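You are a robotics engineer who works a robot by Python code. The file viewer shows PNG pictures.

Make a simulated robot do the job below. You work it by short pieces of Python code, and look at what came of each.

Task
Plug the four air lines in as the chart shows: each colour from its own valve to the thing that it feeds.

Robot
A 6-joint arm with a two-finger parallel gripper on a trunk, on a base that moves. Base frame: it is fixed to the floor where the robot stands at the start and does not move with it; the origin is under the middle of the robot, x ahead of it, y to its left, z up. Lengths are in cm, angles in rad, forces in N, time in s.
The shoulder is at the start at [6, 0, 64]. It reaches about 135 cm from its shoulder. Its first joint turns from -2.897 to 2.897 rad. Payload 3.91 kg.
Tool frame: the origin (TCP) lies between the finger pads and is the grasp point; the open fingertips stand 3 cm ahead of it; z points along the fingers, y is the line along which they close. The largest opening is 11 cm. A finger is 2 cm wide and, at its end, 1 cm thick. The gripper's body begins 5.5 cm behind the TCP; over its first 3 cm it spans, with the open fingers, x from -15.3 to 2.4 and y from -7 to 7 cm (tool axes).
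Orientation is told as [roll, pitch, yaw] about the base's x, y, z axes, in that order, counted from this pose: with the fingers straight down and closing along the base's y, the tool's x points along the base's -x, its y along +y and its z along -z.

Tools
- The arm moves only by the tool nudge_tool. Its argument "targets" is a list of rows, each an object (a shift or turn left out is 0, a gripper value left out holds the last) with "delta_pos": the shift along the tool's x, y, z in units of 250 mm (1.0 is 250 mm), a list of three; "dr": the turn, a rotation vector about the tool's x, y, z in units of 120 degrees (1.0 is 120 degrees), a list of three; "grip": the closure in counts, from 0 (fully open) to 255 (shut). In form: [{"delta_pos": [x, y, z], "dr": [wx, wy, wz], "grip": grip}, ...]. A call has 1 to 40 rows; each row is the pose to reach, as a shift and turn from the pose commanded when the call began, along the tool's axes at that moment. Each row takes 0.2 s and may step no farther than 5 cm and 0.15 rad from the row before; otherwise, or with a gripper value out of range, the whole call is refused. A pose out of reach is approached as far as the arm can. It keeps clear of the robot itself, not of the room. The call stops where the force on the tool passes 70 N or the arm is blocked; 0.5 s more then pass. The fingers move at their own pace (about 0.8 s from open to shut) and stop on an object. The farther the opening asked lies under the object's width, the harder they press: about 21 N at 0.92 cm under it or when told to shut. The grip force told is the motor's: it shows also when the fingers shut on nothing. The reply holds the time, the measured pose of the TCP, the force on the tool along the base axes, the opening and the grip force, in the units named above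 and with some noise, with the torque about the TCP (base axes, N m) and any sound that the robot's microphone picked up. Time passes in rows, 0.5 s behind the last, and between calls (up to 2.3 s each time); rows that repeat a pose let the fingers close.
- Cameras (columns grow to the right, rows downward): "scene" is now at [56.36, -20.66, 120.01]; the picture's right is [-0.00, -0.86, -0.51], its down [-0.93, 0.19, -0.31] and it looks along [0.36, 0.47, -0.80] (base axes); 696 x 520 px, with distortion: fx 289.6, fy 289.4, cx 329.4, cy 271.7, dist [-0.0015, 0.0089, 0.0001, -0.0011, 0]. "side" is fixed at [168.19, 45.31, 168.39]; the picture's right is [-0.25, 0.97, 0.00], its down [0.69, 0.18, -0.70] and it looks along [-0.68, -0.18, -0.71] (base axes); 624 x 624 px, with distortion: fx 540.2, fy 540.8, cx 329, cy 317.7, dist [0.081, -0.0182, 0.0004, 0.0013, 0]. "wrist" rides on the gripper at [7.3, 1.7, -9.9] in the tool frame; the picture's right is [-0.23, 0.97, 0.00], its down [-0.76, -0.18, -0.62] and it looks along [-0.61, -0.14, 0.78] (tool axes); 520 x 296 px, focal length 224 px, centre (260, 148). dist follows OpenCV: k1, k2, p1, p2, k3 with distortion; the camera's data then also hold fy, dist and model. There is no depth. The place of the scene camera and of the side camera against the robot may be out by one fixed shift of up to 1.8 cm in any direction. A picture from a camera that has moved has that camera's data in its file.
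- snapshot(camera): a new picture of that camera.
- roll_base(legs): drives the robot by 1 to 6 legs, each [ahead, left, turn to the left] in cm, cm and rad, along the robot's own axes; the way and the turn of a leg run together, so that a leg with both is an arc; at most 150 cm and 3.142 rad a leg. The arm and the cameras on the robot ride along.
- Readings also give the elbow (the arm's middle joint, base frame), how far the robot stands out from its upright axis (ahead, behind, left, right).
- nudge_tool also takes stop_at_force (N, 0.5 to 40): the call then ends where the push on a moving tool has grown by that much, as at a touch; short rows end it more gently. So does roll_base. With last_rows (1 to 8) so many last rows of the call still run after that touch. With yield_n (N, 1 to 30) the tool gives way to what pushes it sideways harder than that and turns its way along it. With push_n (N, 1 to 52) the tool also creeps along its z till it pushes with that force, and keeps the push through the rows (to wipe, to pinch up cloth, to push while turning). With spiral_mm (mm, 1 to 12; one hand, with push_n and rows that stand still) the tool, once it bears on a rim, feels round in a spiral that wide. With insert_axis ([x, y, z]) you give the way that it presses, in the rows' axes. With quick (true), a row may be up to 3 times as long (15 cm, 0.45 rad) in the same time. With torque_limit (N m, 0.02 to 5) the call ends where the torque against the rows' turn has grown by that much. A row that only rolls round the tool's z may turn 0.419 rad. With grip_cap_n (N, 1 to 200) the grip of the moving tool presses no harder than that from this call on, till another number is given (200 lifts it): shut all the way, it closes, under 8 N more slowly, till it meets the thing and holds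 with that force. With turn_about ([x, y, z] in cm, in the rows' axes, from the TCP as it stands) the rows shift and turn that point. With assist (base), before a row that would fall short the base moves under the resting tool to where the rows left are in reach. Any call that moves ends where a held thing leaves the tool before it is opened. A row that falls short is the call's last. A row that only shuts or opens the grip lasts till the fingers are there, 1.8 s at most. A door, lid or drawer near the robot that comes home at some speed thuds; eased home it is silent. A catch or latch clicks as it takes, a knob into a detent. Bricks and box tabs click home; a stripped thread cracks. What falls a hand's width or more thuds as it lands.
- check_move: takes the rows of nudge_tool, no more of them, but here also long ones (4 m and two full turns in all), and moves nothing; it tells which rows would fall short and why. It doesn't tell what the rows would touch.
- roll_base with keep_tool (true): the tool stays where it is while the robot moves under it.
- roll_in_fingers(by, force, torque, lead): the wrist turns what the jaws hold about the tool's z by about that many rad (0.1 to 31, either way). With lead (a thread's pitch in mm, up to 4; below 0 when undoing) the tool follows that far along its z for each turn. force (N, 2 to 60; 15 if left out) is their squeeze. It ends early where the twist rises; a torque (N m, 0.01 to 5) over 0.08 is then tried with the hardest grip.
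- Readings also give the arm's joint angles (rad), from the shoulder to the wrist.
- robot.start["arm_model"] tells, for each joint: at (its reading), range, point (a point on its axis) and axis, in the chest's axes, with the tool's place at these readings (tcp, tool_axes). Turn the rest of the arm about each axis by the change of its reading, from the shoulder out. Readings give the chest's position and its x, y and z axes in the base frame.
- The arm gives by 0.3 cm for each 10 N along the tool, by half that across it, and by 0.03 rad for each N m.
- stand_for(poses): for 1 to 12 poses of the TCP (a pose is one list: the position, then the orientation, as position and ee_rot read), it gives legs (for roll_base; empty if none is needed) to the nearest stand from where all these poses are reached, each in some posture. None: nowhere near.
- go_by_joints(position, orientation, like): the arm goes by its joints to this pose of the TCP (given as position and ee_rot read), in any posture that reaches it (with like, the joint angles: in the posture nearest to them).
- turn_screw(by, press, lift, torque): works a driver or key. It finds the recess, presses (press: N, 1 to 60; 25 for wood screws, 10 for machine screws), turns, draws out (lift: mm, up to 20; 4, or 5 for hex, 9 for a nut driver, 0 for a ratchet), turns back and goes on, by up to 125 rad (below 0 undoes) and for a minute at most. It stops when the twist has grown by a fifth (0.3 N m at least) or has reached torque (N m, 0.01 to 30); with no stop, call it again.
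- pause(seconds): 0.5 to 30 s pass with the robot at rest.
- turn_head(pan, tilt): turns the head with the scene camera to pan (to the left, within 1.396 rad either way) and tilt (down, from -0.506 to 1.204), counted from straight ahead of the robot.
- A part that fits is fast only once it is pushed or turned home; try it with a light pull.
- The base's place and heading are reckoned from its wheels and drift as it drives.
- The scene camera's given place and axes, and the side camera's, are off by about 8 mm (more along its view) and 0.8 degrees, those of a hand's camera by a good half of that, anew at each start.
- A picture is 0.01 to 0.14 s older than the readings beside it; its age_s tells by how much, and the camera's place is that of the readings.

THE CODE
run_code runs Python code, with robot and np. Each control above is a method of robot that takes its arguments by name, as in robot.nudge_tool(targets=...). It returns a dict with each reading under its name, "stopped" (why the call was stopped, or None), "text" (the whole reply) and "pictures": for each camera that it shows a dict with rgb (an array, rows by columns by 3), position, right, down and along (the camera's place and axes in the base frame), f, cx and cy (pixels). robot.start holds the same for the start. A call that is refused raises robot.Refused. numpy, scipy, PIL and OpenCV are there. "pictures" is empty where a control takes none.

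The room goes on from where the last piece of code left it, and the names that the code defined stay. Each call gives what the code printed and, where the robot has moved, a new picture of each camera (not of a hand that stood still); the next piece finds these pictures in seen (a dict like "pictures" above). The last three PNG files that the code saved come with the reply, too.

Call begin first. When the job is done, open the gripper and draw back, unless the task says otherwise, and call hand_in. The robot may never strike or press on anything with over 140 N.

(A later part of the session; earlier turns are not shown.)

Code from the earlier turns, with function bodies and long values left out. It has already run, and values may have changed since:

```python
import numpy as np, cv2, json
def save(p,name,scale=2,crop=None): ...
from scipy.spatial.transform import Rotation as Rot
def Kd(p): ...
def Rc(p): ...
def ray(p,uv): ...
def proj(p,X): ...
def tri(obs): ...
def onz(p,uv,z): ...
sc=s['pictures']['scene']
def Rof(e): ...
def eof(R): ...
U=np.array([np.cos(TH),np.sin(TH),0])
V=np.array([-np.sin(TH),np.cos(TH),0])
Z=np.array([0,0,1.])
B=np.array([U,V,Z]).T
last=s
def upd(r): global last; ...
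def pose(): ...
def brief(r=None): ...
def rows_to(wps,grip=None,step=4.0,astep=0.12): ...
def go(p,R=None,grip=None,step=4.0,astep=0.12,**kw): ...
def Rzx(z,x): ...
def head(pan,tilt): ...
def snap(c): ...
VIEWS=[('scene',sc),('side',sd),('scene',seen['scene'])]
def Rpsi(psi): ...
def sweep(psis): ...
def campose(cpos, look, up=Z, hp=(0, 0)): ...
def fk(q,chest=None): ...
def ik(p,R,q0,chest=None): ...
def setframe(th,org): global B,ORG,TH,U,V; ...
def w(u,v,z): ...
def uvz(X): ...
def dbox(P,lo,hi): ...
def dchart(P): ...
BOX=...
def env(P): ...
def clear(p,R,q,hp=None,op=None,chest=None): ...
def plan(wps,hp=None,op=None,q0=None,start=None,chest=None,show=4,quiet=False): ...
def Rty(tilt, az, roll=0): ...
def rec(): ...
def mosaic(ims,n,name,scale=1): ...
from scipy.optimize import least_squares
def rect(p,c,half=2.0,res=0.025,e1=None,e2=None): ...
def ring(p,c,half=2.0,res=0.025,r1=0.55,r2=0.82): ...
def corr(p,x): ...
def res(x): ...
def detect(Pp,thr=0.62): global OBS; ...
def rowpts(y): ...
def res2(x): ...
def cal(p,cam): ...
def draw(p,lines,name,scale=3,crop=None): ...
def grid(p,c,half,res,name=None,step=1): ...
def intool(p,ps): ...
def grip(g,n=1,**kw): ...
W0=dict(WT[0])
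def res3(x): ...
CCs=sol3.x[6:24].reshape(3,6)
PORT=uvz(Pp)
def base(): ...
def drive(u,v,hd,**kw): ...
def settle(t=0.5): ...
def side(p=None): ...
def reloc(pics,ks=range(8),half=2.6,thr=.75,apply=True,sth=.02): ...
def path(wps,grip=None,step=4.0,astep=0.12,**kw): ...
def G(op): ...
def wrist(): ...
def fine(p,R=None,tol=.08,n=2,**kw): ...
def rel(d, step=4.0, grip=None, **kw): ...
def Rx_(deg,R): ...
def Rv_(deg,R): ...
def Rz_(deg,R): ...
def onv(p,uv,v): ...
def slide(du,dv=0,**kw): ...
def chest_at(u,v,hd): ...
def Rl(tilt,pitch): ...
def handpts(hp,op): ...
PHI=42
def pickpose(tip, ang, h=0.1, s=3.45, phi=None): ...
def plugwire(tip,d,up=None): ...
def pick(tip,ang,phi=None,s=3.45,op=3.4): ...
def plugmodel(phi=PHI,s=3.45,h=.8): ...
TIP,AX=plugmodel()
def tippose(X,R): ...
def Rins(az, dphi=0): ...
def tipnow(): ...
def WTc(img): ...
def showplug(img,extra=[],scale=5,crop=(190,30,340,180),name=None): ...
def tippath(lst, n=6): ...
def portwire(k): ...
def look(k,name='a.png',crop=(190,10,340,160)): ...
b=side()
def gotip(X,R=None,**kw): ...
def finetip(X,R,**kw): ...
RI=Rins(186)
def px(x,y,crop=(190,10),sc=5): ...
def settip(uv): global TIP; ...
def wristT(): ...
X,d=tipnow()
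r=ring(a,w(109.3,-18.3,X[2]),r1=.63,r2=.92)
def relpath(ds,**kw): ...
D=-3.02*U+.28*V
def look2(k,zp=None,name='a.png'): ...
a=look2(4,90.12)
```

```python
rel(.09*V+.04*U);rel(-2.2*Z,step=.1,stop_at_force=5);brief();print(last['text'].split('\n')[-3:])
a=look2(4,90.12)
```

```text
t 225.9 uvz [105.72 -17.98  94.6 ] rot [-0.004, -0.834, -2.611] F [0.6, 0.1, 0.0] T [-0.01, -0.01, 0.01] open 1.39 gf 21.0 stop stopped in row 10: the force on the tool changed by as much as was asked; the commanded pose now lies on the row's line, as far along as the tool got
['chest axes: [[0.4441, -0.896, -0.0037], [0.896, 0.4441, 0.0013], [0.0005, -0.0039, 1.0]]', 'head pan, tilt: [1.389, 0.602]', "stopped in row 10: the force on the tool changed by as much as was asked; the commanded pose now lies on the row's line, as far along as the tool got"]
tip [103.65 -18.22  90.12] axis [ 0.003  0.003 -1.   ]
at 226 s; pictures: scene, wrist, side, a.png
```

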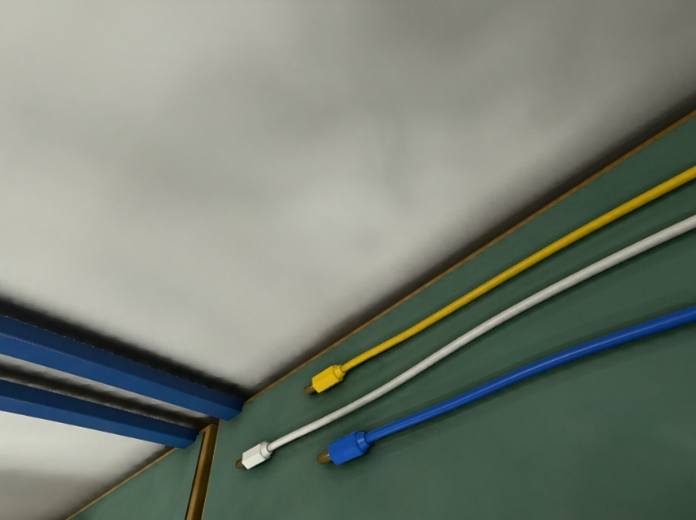

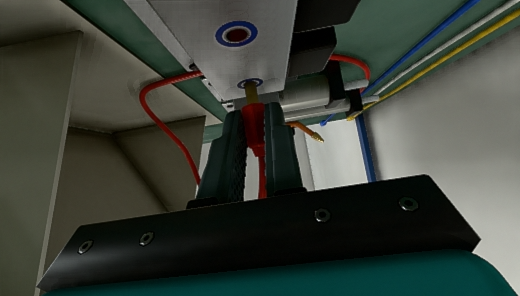

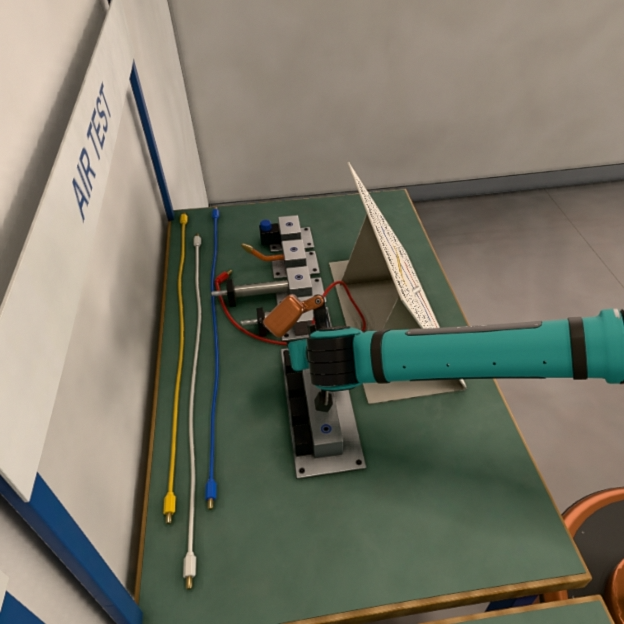

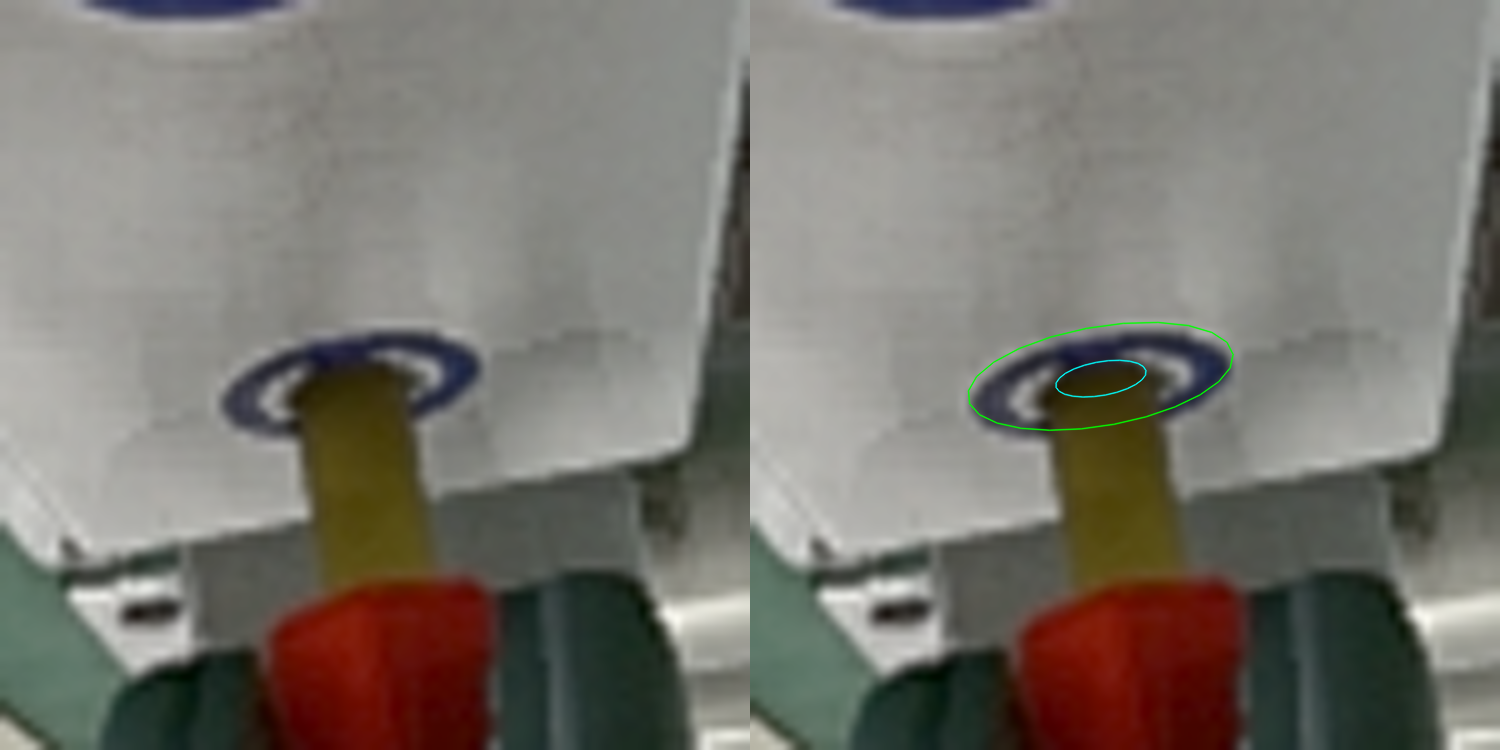

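```python
relpath([.1*Z,.1*Z-.13*U,-.13*U])
def spiral(n=15,mm=3):
    P,R=pose();ax=R.T@(-Z)
    r=upd(robot.nudge_tool(targets=[{}]*3,push_n=n,spiral_mm=mm,insert_axis=ax.tolist()));print(r['text']);print('tip',uvz(tipnow()[0]).round(2));return r
spiral(15,3)
a=look2(4,90.12)
```

```text
t: 230.9
position: [104.68, 23.58, 93.13]
ee_rot: [-0.003, -0.883, -2.602]
ft_force: [3.0, 1.4, -0.5]
mean force: [-0.35, -0.29, 5.44]
ft_torque: [0.09, -0.13, -0.02]
opening: 1.39
grasp_force: 21.0
joint angles: [0.412, 0.202, 0.0, 1.724, -0.97, 0.972, 1.56]
elbow: [115.59, 84.96, 120.85]
joints allow a turn about the tool's z of: [1.396, -4.538]
the tool went since the first touch: [0.13, 0.09, -0.88]
robot x, y, heading: [112.24, 106.55, -1.114]
stands out: [80.5, 30.5, 30.5, 46.7]
chest position: [114.91, 101.2, 64.0]
chest axes: [[0.444, -0.896, -0.0038], [0.896, 0.444, 0.0011], [0.0007, -0.0039, 1.0]]
head pan, tilt: [1.389, 0.602]
stopped in row 3: it sank and bears again, or is held from two sides; the commanded pose is now the measured one
tip [103.29 -18.4   88.76]
tip [103.29 -18.4   88.76] axis [-0.045 -0.003 -0.999]
at 231 s; pictures: scene, wrist, side, a.png
```

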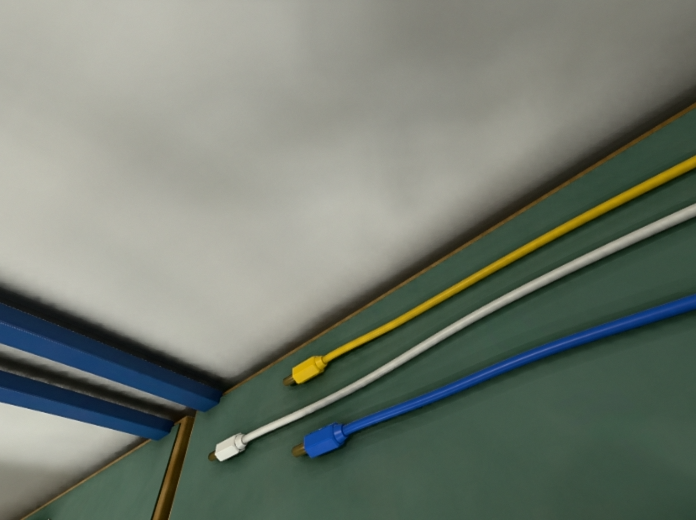

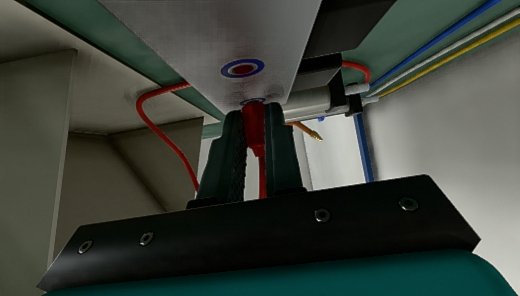

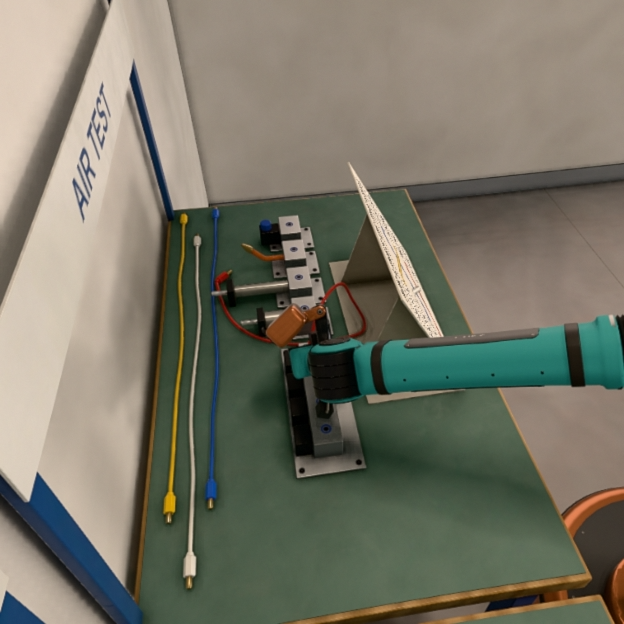

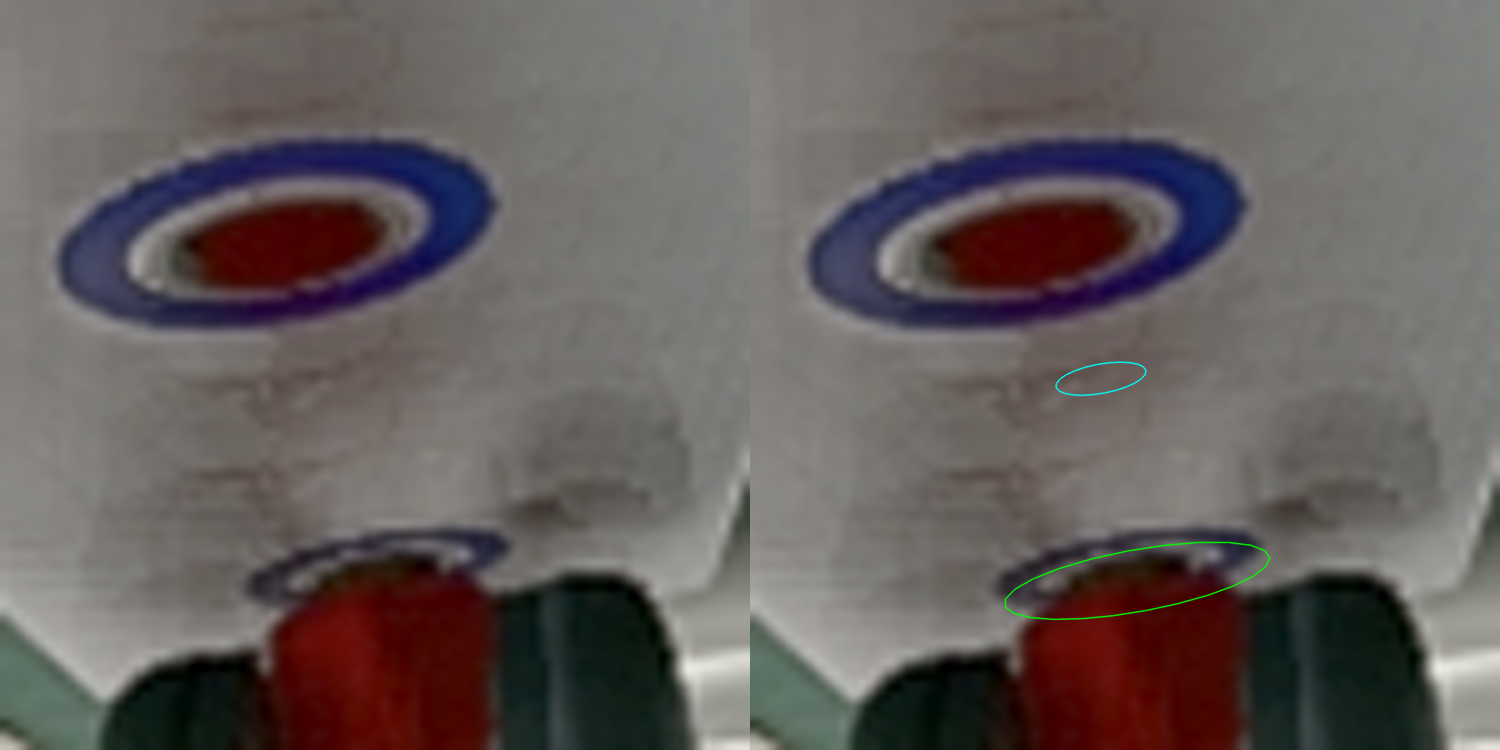

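```python
def straighten(Rt,about):
    P,R=pose();rv=Rot.from_matrix(R.T@Rt).as_rotvec()/np.radians(120)
    return upd(robot.nudge_tool(targets=[{'dr':(rv*i/3).tolist()} for i in(1,2,3)],turn_about=list(map(float,about))))
def st(tag=''):
    print(tag,'tip',uvz(tipnow()[0]).round(2),'ax',(tipnow()[1]@B).round(3),'F',(np.array(last.get('mean force',last['ft_force']))@B).round(1),'T',(np.array(last['ft_torque'])@B).round(2),'op',last['opening'],[l for l in last['text'].split('\n') if 'sound' in l or 'click' in l or 'heard' in l],(last['stopped'] or '')[:40])
straighten(RI,TIP-1.0*AX);settle();st('straight')
for i in range(7):
    rel(-.15*Z);st('push');settle();st('   ')
    if last['mean force'][2]>22:break
a=look2(4,90.12)
```

```text
straight tip [103.34 -18.45  88.67] ax [-0.002 -0.006 -1.   ] F [ 2.2  0.4 -3.2] T [ 0.02 -0.21 -0.01] op 1.39 [] 
push tip [103.35 -18.43  88.66] ax [-0.005 -0.005 -1.   ] F [-1.1 -0.6  1.3] T [-0.02  0.06  0.04] op 1.39 [] 
    tip [103.34 -18.44  88.66] ax [-0.006 -0.006 -1.   ] F [ 0.4 -0.1  2.1] T [-0.06  0.05  0.02] op 1.39 [] 
push tip [103.35 -18.44  88.66] ax [-0.006 -0.006 -1.   ] F [0.4 0.2 6.9] T [-0.05  0.09  0.05] op 1.39 [] 
    tip [103.34 -18.45  88.66] ax [-0.01  -0.008 -1.   ] F [0.5 0.  7.3] T [-0.04  0.12 -0.01] op 1.39 [] 
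push tip [103.34 -18.45  88.66] ax [-0.01  -0.008 -1.   ] F [ 1.2 -0.5  9.6] T [-0.06  0.17  0.02] op 1.39 [] 
    tip [103.34 -18.44  88.64] ax [-0.011 -0.007 -1.   ] F [ 0.9 -0.4  9.4] T [-0.03  0.15  0.01] op 1.39 [] 
push tip [103.31 -18.46  88.52] ax [-0.013 -0.007 -1.   ] F [ 0.4  0.7 10.5] T [-0.04  0.2  -0.04] op 1.39 ['heard: snap'] 
    tip [103.32 -18.46  88.49] ax [-0.011 -0.007 -1.   ] F [ 0.8 -0.8 10. ] T [-0.04  0.2   0.03] op 1.39 [] 
push tip [103.31 -18.46  88.49] ax [-0.013 -0.007 -1.   ] F [ 1.3 -0.8 10.9] T [-0.04  0.24  0.04] op 1.39 [] 
    tip [103.32 -18.46  88.48] ax [-0.014 -0.008 -1.   ] F [-0.1 -0.4 12.5] T [-0.02  0.29  0.01] op 1.39 [] 
push tip [103.32 -18.46  88.48] ax [-0.014 -0.008 -1.   ] F [ 1.2 -1.1 14.2] T [-0.05  0.26  0.01] op 1.39 [] 
    tip [103.3  -18.45  88.48] ax [-0.019 -0.008 -1.   ] F [ 1.8 -0.9 14.8] T [-0.02  0.29  0.02] op 1.39 [] 
push tip [103.19 -18.33  88.4 ] ax [-0.02 -0.01 -1.  ] F [-0.3 -1.  18.4] T [-0.06  0.44  0.04] op 1.39 [] 
    tip [103.19 -18.31  88.39] ax [-0.021 -0.009 -1.   ] F [-0.7 -1.  19.5] T [-0.03  0.44  0.01] op 1.39 [] 
tip [103.19 -18.31  88.39] axis [-0.021 -0.009 -1.   ]
at 239 s; pictures: scene, wrist, side, a.png
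```

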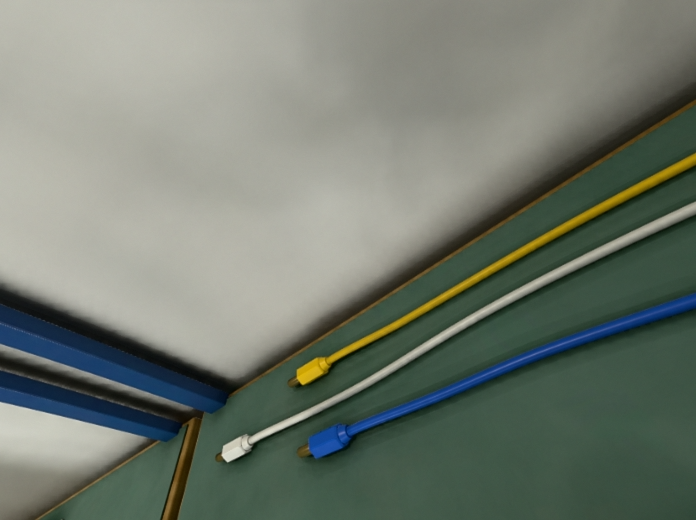

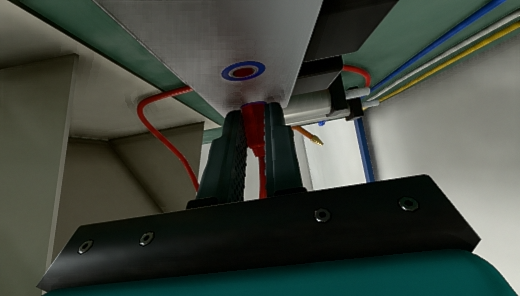

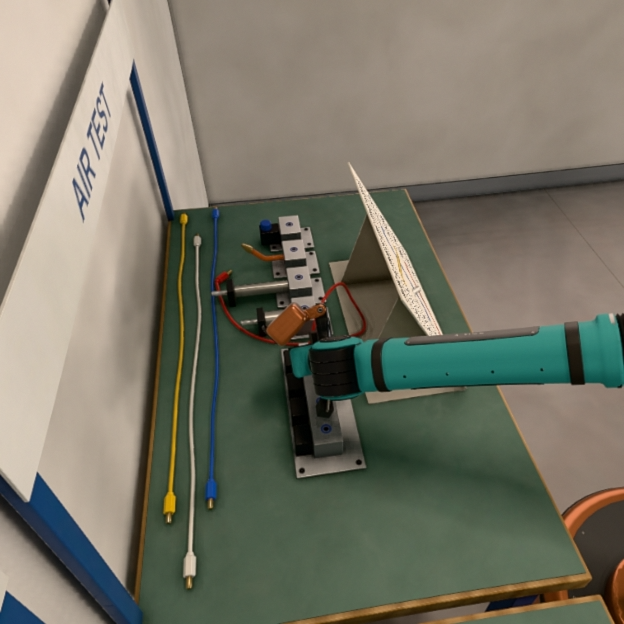

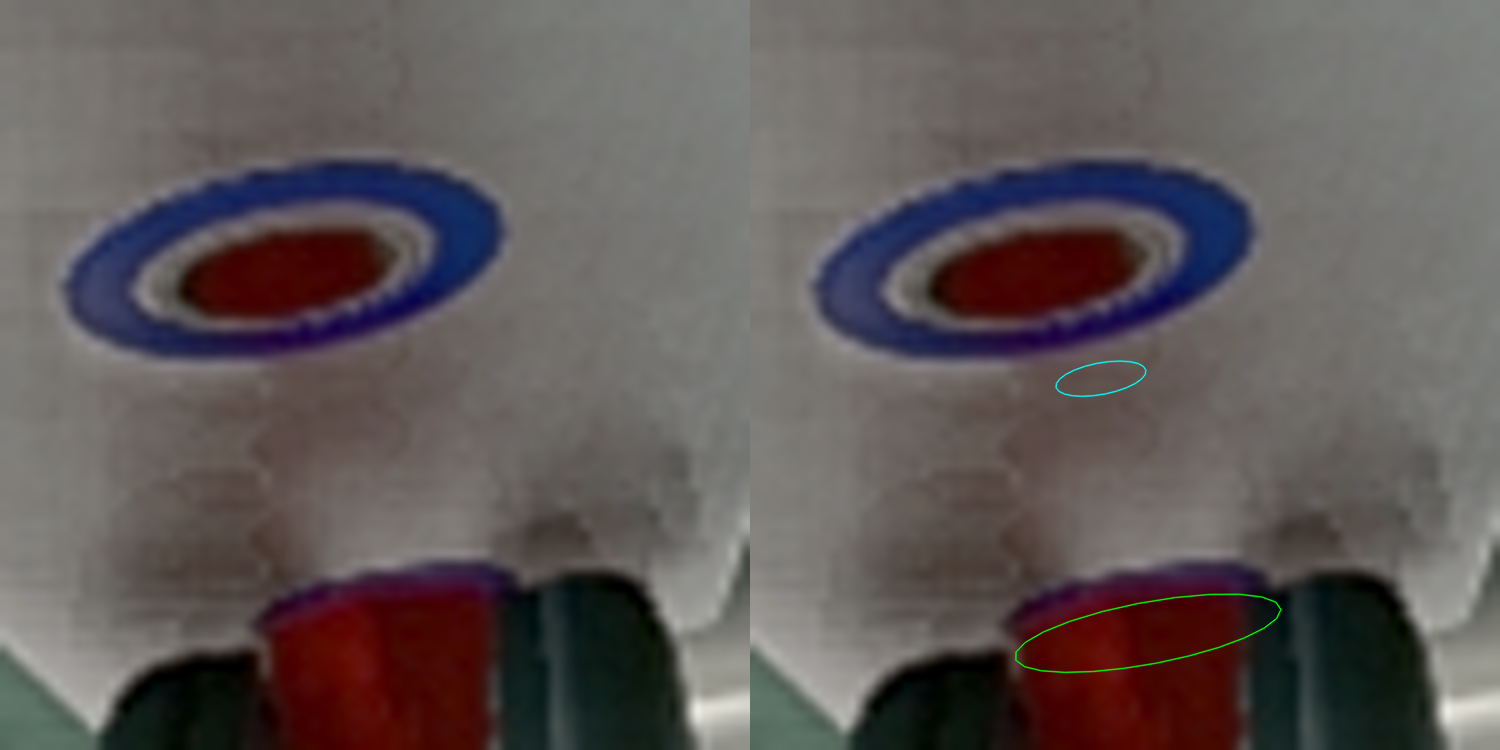

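```python
def pulltest(F=5):
    z0=None
    for i in range(14):
        rel(.15*Z);settle()
        f=last['mean force'][2]
        if z0 is None and f<1: z0=tipnow()[0][2]
        if f<-F or (z0 and tipnow()[0][2]-z0>.5):break
    st('pulled')
    ok=f<-F
    for i in range(6):
        rel(-.12*Z);settle()
        if last['mean force'][2]>-1.2:break
    st('eased');return ok
print(pulltest())
def release(op=3.6,back=8):
    grip(G(op),2);P,R=pose();rel(-R[:,2]*back+1*Z,step=1.5);brief()
release()
save(snap('side'),'a.png',3,(140,180,420,620));save(snap('wrist'),'b.png',2.5)
```

```text
pulled tip [103.28 -18.37  88.45] ax [ 0.001 -0.003 -1.   ] F [ 1.9  0.7 -7.6] T [ 0.01 -0.17  0.02] op 1.39 [] 
eased tip [103.27 -18.38  88.45] ax [-0.003 -0.007 -1.   ] F [4.4 0.  3. ] T [ 0.03 -0.09  0.  ] op 1.39 [] 
True
t 251.9 uvz [111.33 -17.39  99.07] rot [0.007, -0.842, -2.608] F [0.3, 0.0, 0.1] T [0.0, 0.0, 0.0] open 3.6 gf 0.1 stop None
at 252 s; pictures: scene, wrist, side, a.png, b.png
```

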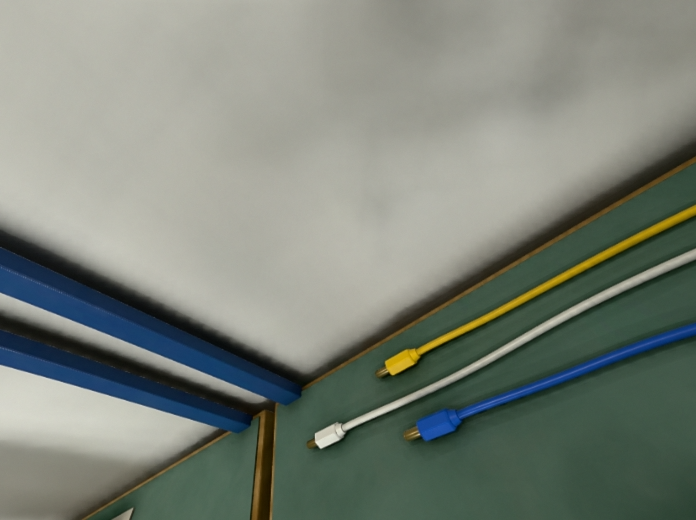

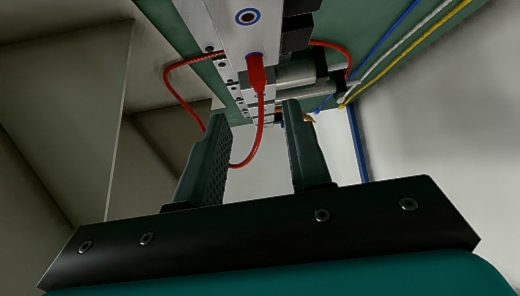

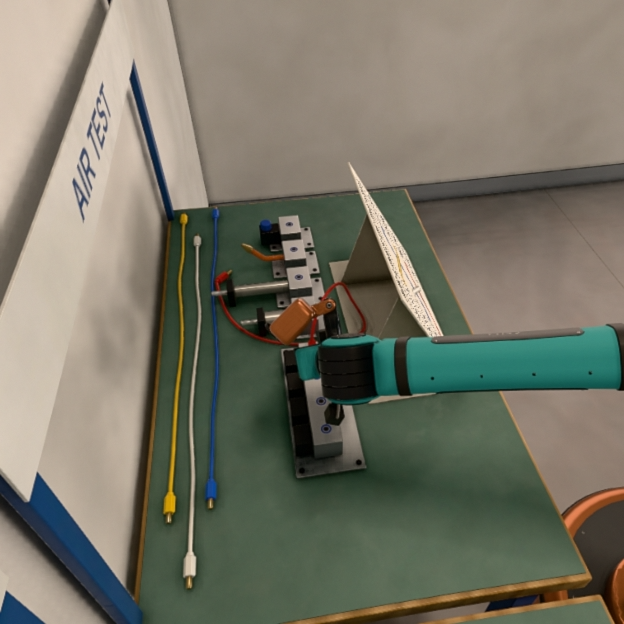

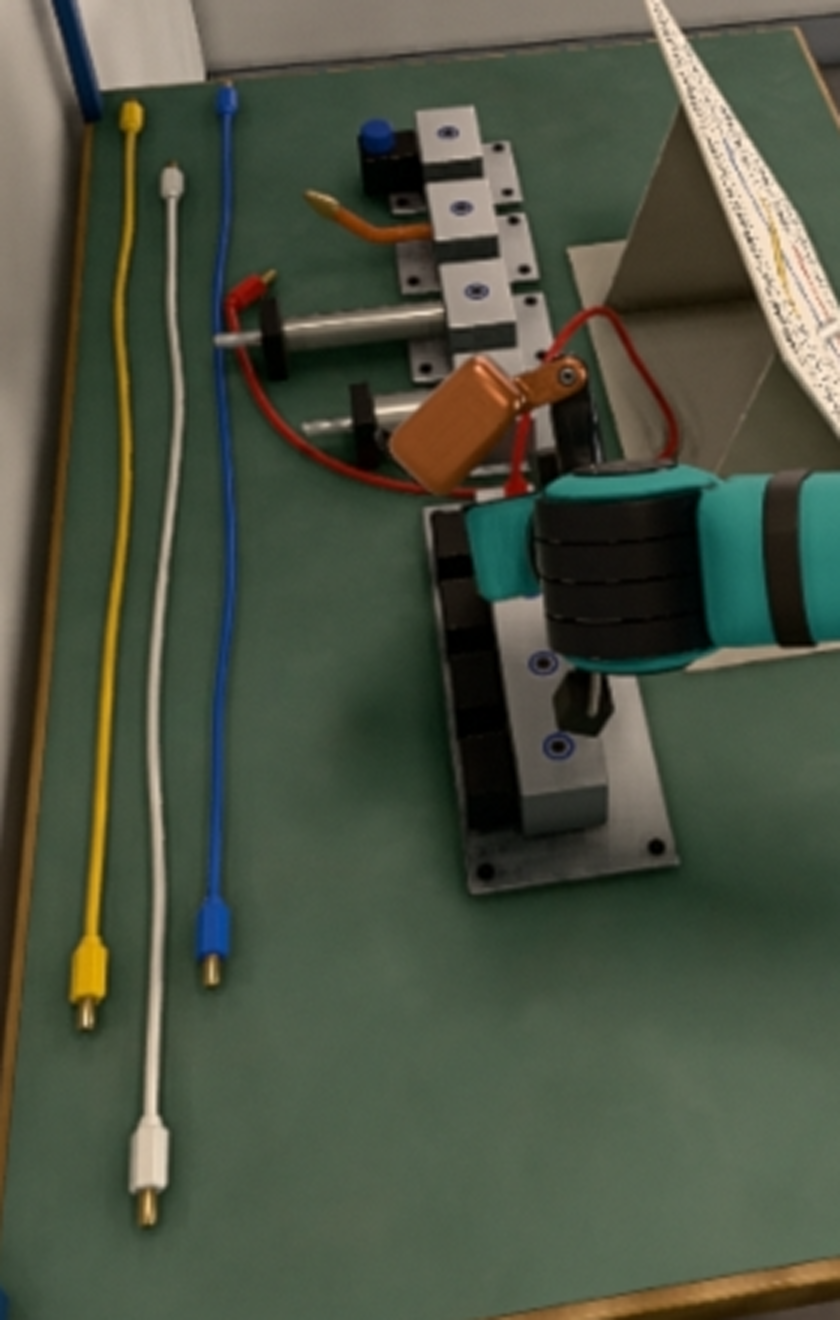

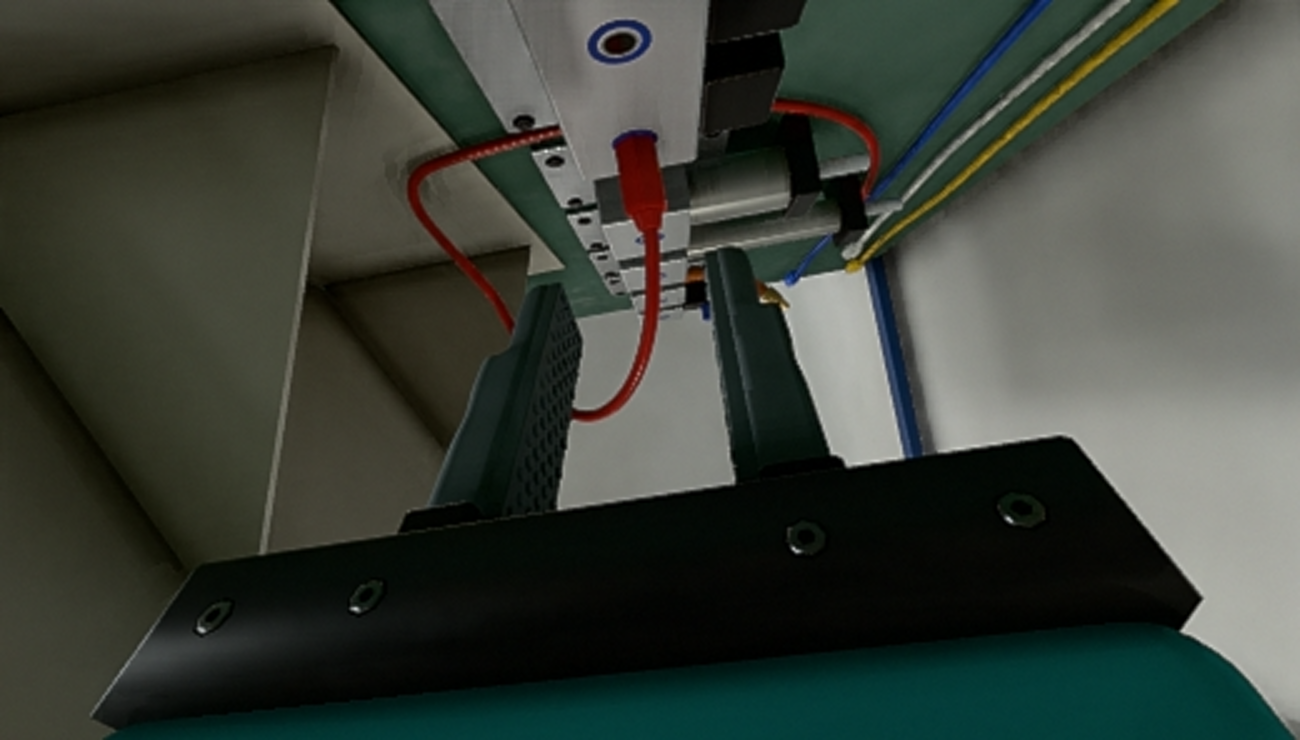

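```python
B0=Rot.from_rotvec([0,0,.40551]).as_matrix();O0=np.array([.0437,.1348,0])
def line2(p,uv):
    o,d=ray(p,uv);return ((o-O0)@B0)[1:],(d@B0)[1:]
save(sc,'a.png',4,(520,360,696,520));save(VIEWS[2][1],'b.png',4,(380,200,600,520))
for ua,ub in(((556,384),(425,220)),((662,519),(541,490))):
    o1,d1=line2(cal(sc,'scene'),ua);o2,d2=line2(cal(VIEWS[2][1],'scene'),ub)
    t=np.linalg.solve(np.c_[d1,-d2],o2-o1);print((o1+t[0]*d1).round(1),'at z=8:',(o1+d1*(8-o1[1])/d1[1]).round(1))
for ang in(0,-8):
    pp=pickpose((130.2,-38.4),ang,h=5)
    wp=[(w(125,-26,104),Rty(0,180)),pp];o=plan(wp,op=3.4,show=5);plan([pickpose((130.2,-38.4),ang)],start=pp,q0=o['q'],op=3.4,show=6)
```

```text
[-50.6  12.6] at z=8: [-51.   8.]
[-50.7   8.8] at z=8: [-50.7   8. ]
 plan: lim 0.26 err 0.00 jump 0.11 [('head-wall', 0.5), ('fore-chart', 4.1), ('body-wall', 4.6), ('fing-table', 5.1), ('upper-table', 5.2)] q [0.42 0.63 0.   1.04 0.68 1.75 1.21]
 plan: lim 0.29 err 0.00 jump 0.04 [('fing-table', 0.2), ('head-wall', 0.5), ('head-table', 2.4), ('mount-table', 3.8), ('fore-chart', 4.3), ('body-wall', 4.6)] q [0.42 0.64 0.   1.12 0.67 1.68 1.16]
 plan: lim 0.37 err 0.00 jump 0.11 [('head-wall', 3.2), ('fore-chart', 3.7), ('fing-table', 5.1), ('body-wall', 6.0), ('body-chart', 6.6)] q [0.43 0.58 0.   1.13 0.71 1.64 1.29]
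 plan: lim 0.40 err 0.00 jump 0.04 [('fing-table', 0.2), ('head-table', 2.4), ('head-wall', 3.2), ('mount-table', 3.8), ('fore-chart', 3.8), ('body-valves', 5.9)] q [0.43 0.59 0.   1.2  0.7  1.57 1.24]
at 252 s; pictures: a.png, b.png
```

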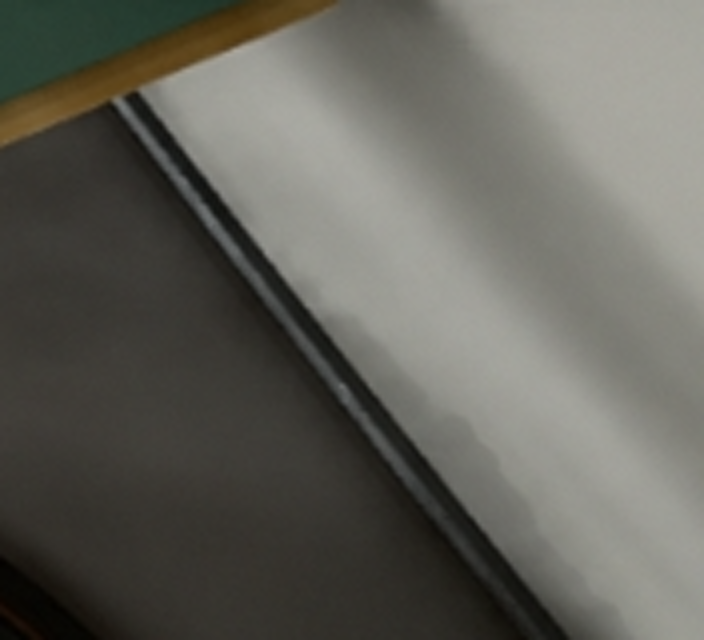

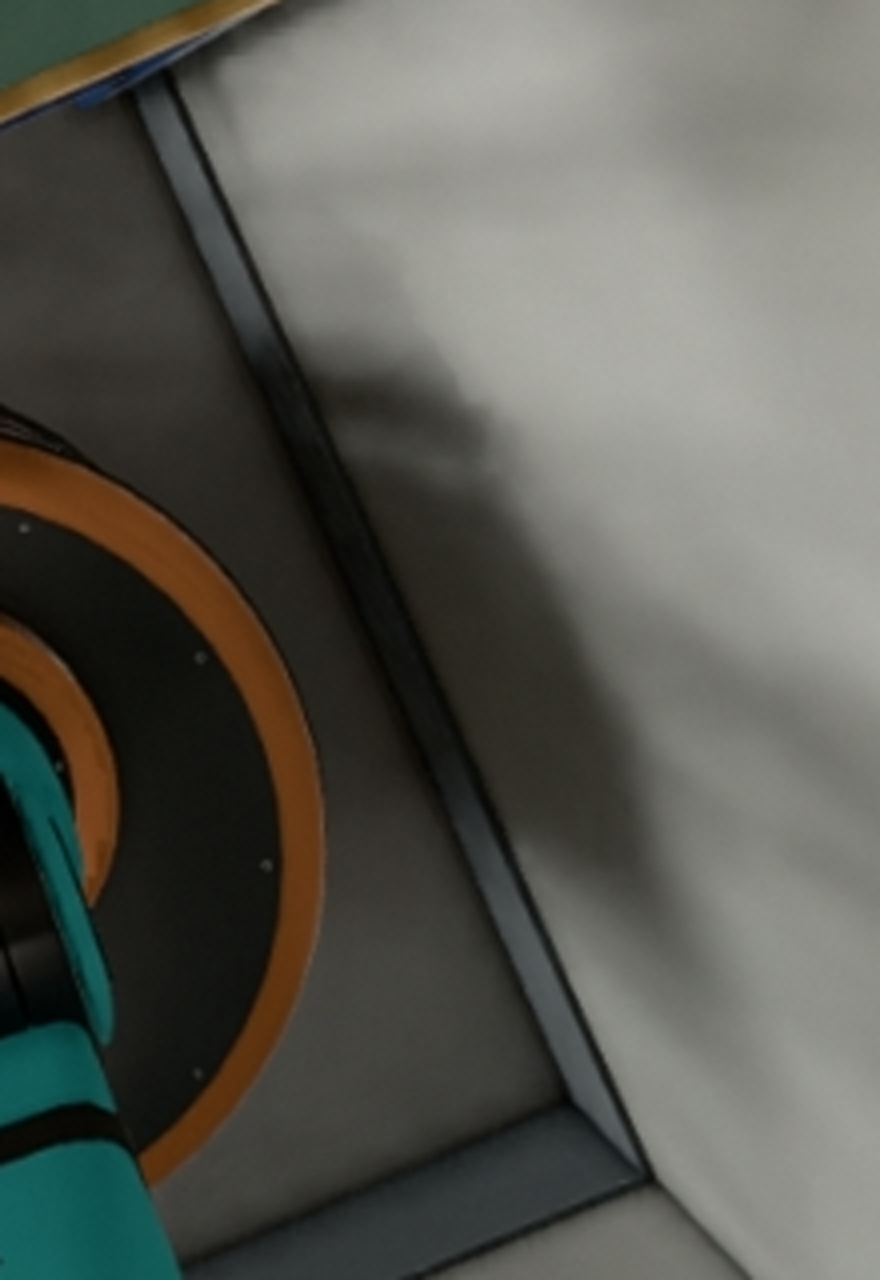

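```python
BOX['red4']=([97,-19.3,90],[104.8,-10,105])
pp=pickpose((130.2,-38.4),-8,h=4);wp=[(w(120,-20,104),Rty(30,183)),(w(126,-30,102),Rty(-10,175)),pp];plan(wp,op=3.4,show=5)
path(wp,step=3,astep=.1);fine(*pp,n=1);brief();a=wristT()
grid(a,w(128,-39,85.85),5,.0125,'a.png');
```

```text
plan: lim 0.38 err 0.00 jump 0.10 [('head-wall', 3.2), ('fore-chart', 3.7), ('fing-table', 4.1), ('fing-red4', 5.8), ('body-wall', 6.0)] q [0.43 0.58 0.   1.14 0.71 1.62 1.28]
t 259.1 uvz [125.55 -37.91  91.91] rot [0.005, 0.737, -2.855] F [0.2, -0.2, 0.2] T [0.01, 0.0, -0.01] open 3.6 gf 0.1 stop None
at 259 s; pictures: scene, wrist, side, a.png
```

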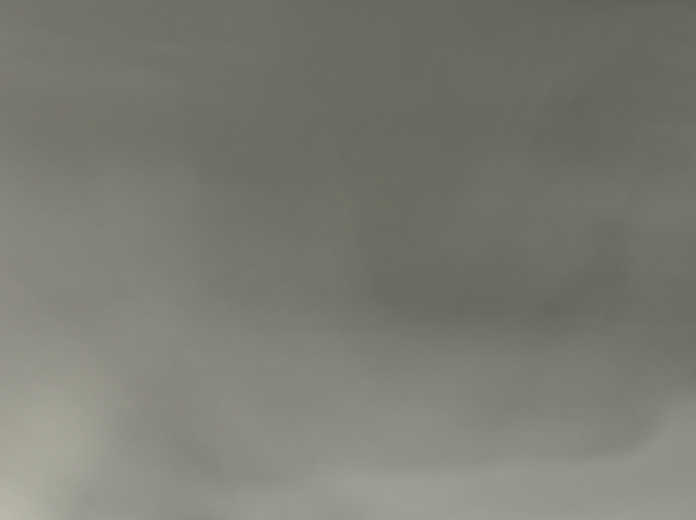

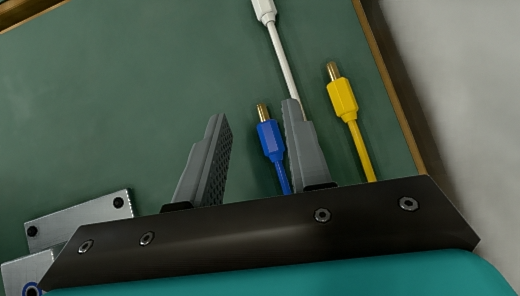

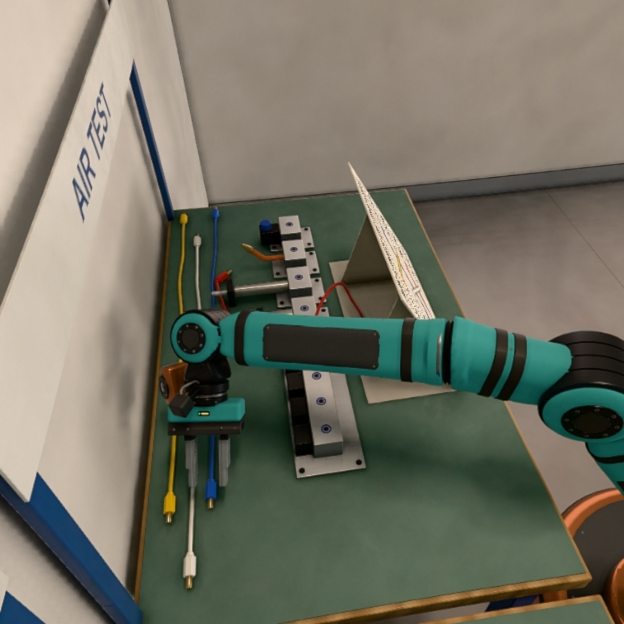

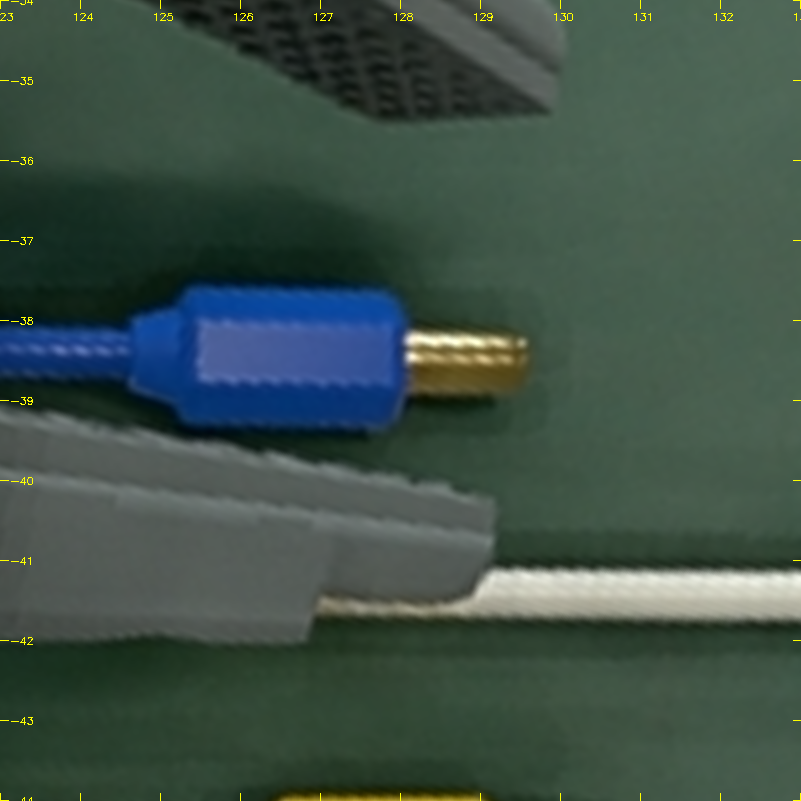

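```python
def dirv(a): return np.array([np.cos(np.radians(a)),np.sin(np.radians(a))])
def pick2(tip,ang,hang=None,s=3.65,op=3.2,phi=None,side_off=0):
    # tip, ang: the plug as it lies; hang: the hand's direction
    global TIP,AX
    hang=ang if hang is None else hang
    C=np.array(tip)-s*dirv(ang)+side_off*dirv(hang+90);r=pick(C+s*dirv(hang),hang,phi=phi,s=s,op=op)
    TIP,AX=plugmodel(phi or PHI,s-.24);TIP[1]=.05
    return r
a0,ps0=pick2((129.6,-38.53),-1,hang=-8,op=2.8,side_off=.05)
save(showplug(a0),'a.png',1)
```

```text
t 265.2 uvz [124.65 -38.29  87.99] rot [-0.01, 0.73, -2.856] F [0.1, 1.0, 0.5] T [0.0, 0.0, 0.05] open 2.81 gf 0.0 stop stopped in row 10: the force on the tool changed by as much as was asked; the commanded pose now lies on the row's line, as far along as the tool got
corner over bench 0.06
at 265 s; pictures: scene, wrist, side, a.png
```

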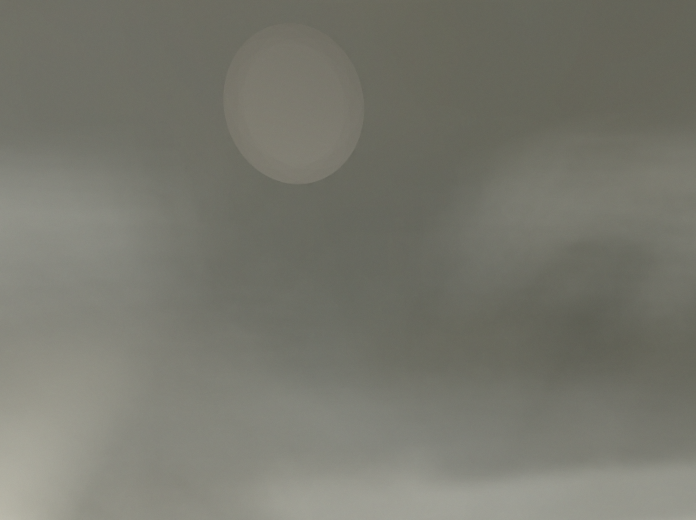

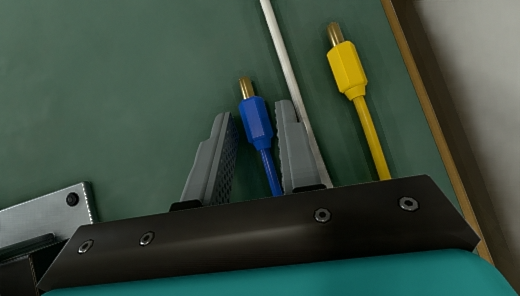

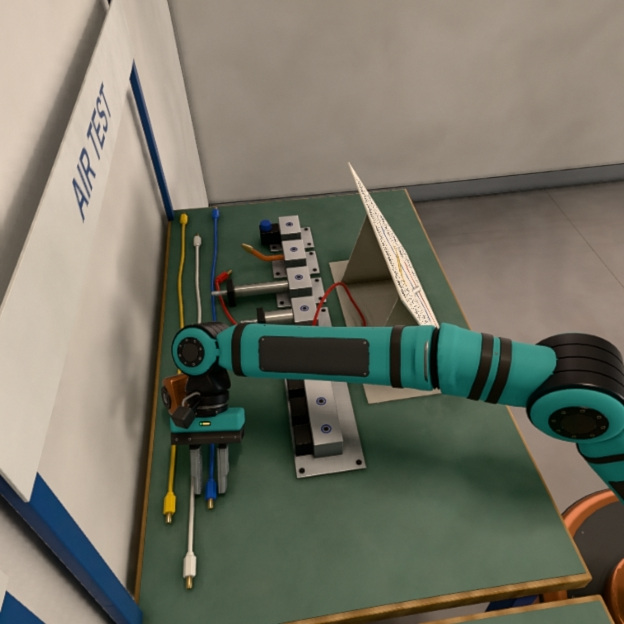

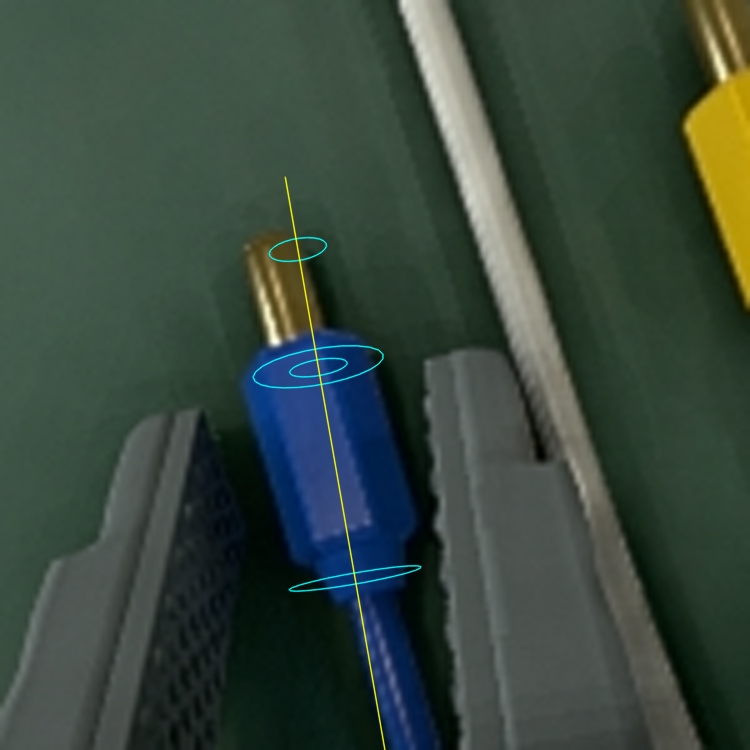

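```python
rel(.04*Z);grip(255,3);brief();i0=snap('wrist')
rel(4*Z+.5*V,step=1);brief();i1=snap('wrist')
save(np.hstack([showplug(i0),showplug(i1)]),'a.png',1)
```

```text
t 266.5 uvz [124.42 -38.12  87.89] rot [-0.01, 0.73, -2.859] F [-0.2, -0.4, -0.7] T [0.02, 0.03, -0.01] open 1.61 gf 20.8 stop None
t 268.0 uvz [124.44 -37.7   91.89] rot [-0.013, 0.728, -2.857] F [0.6, -0.2, 0.1] T [0.01, 0.0, 0.0] open 0.0 gf 16.3 stop None
at 268 s; pictures: scene, wrist, side, a.png
```

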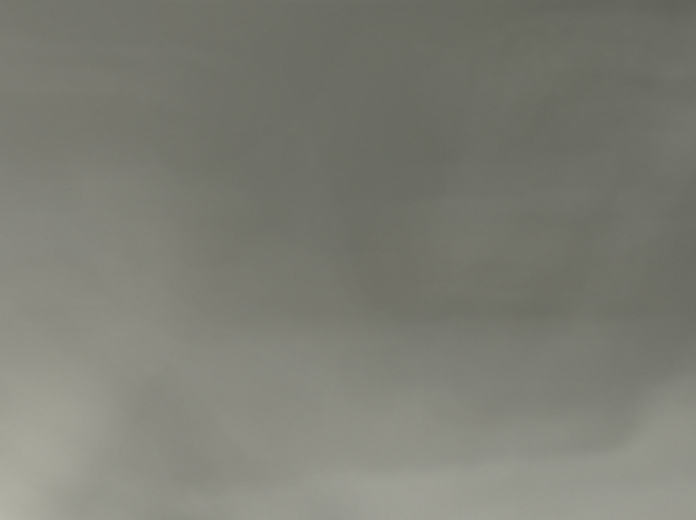

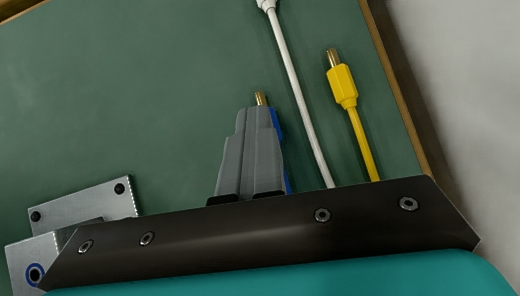

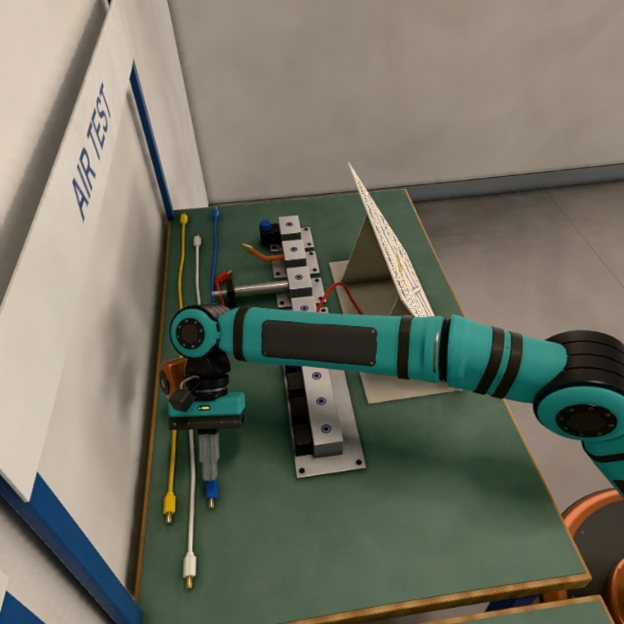

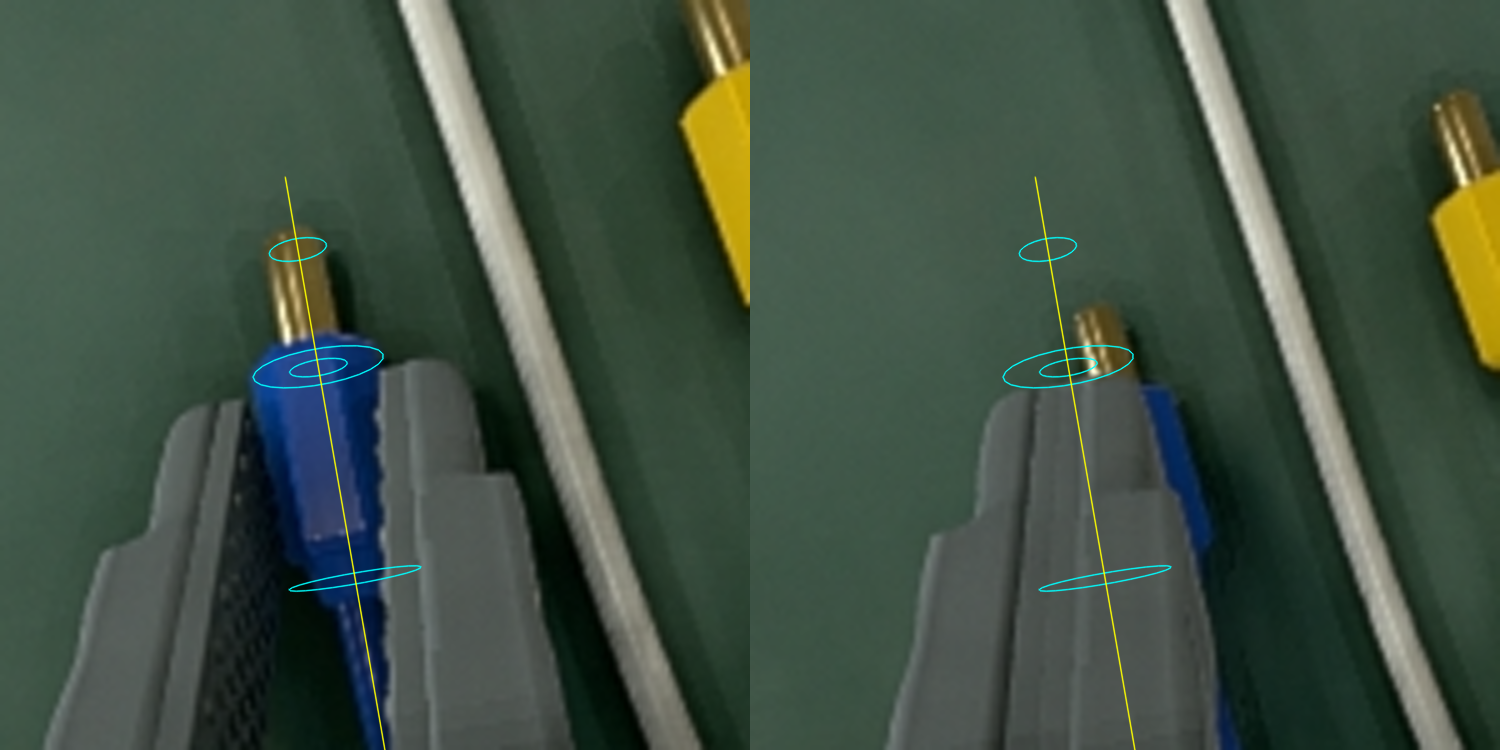

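```python
grip(G(3.6),2);settle();a=wristT();grid(a,w(128,-39,85.85),5,.0125,'a.png');
```

```text
at 269 s; pictures: scene, wrist, side, a.png
```

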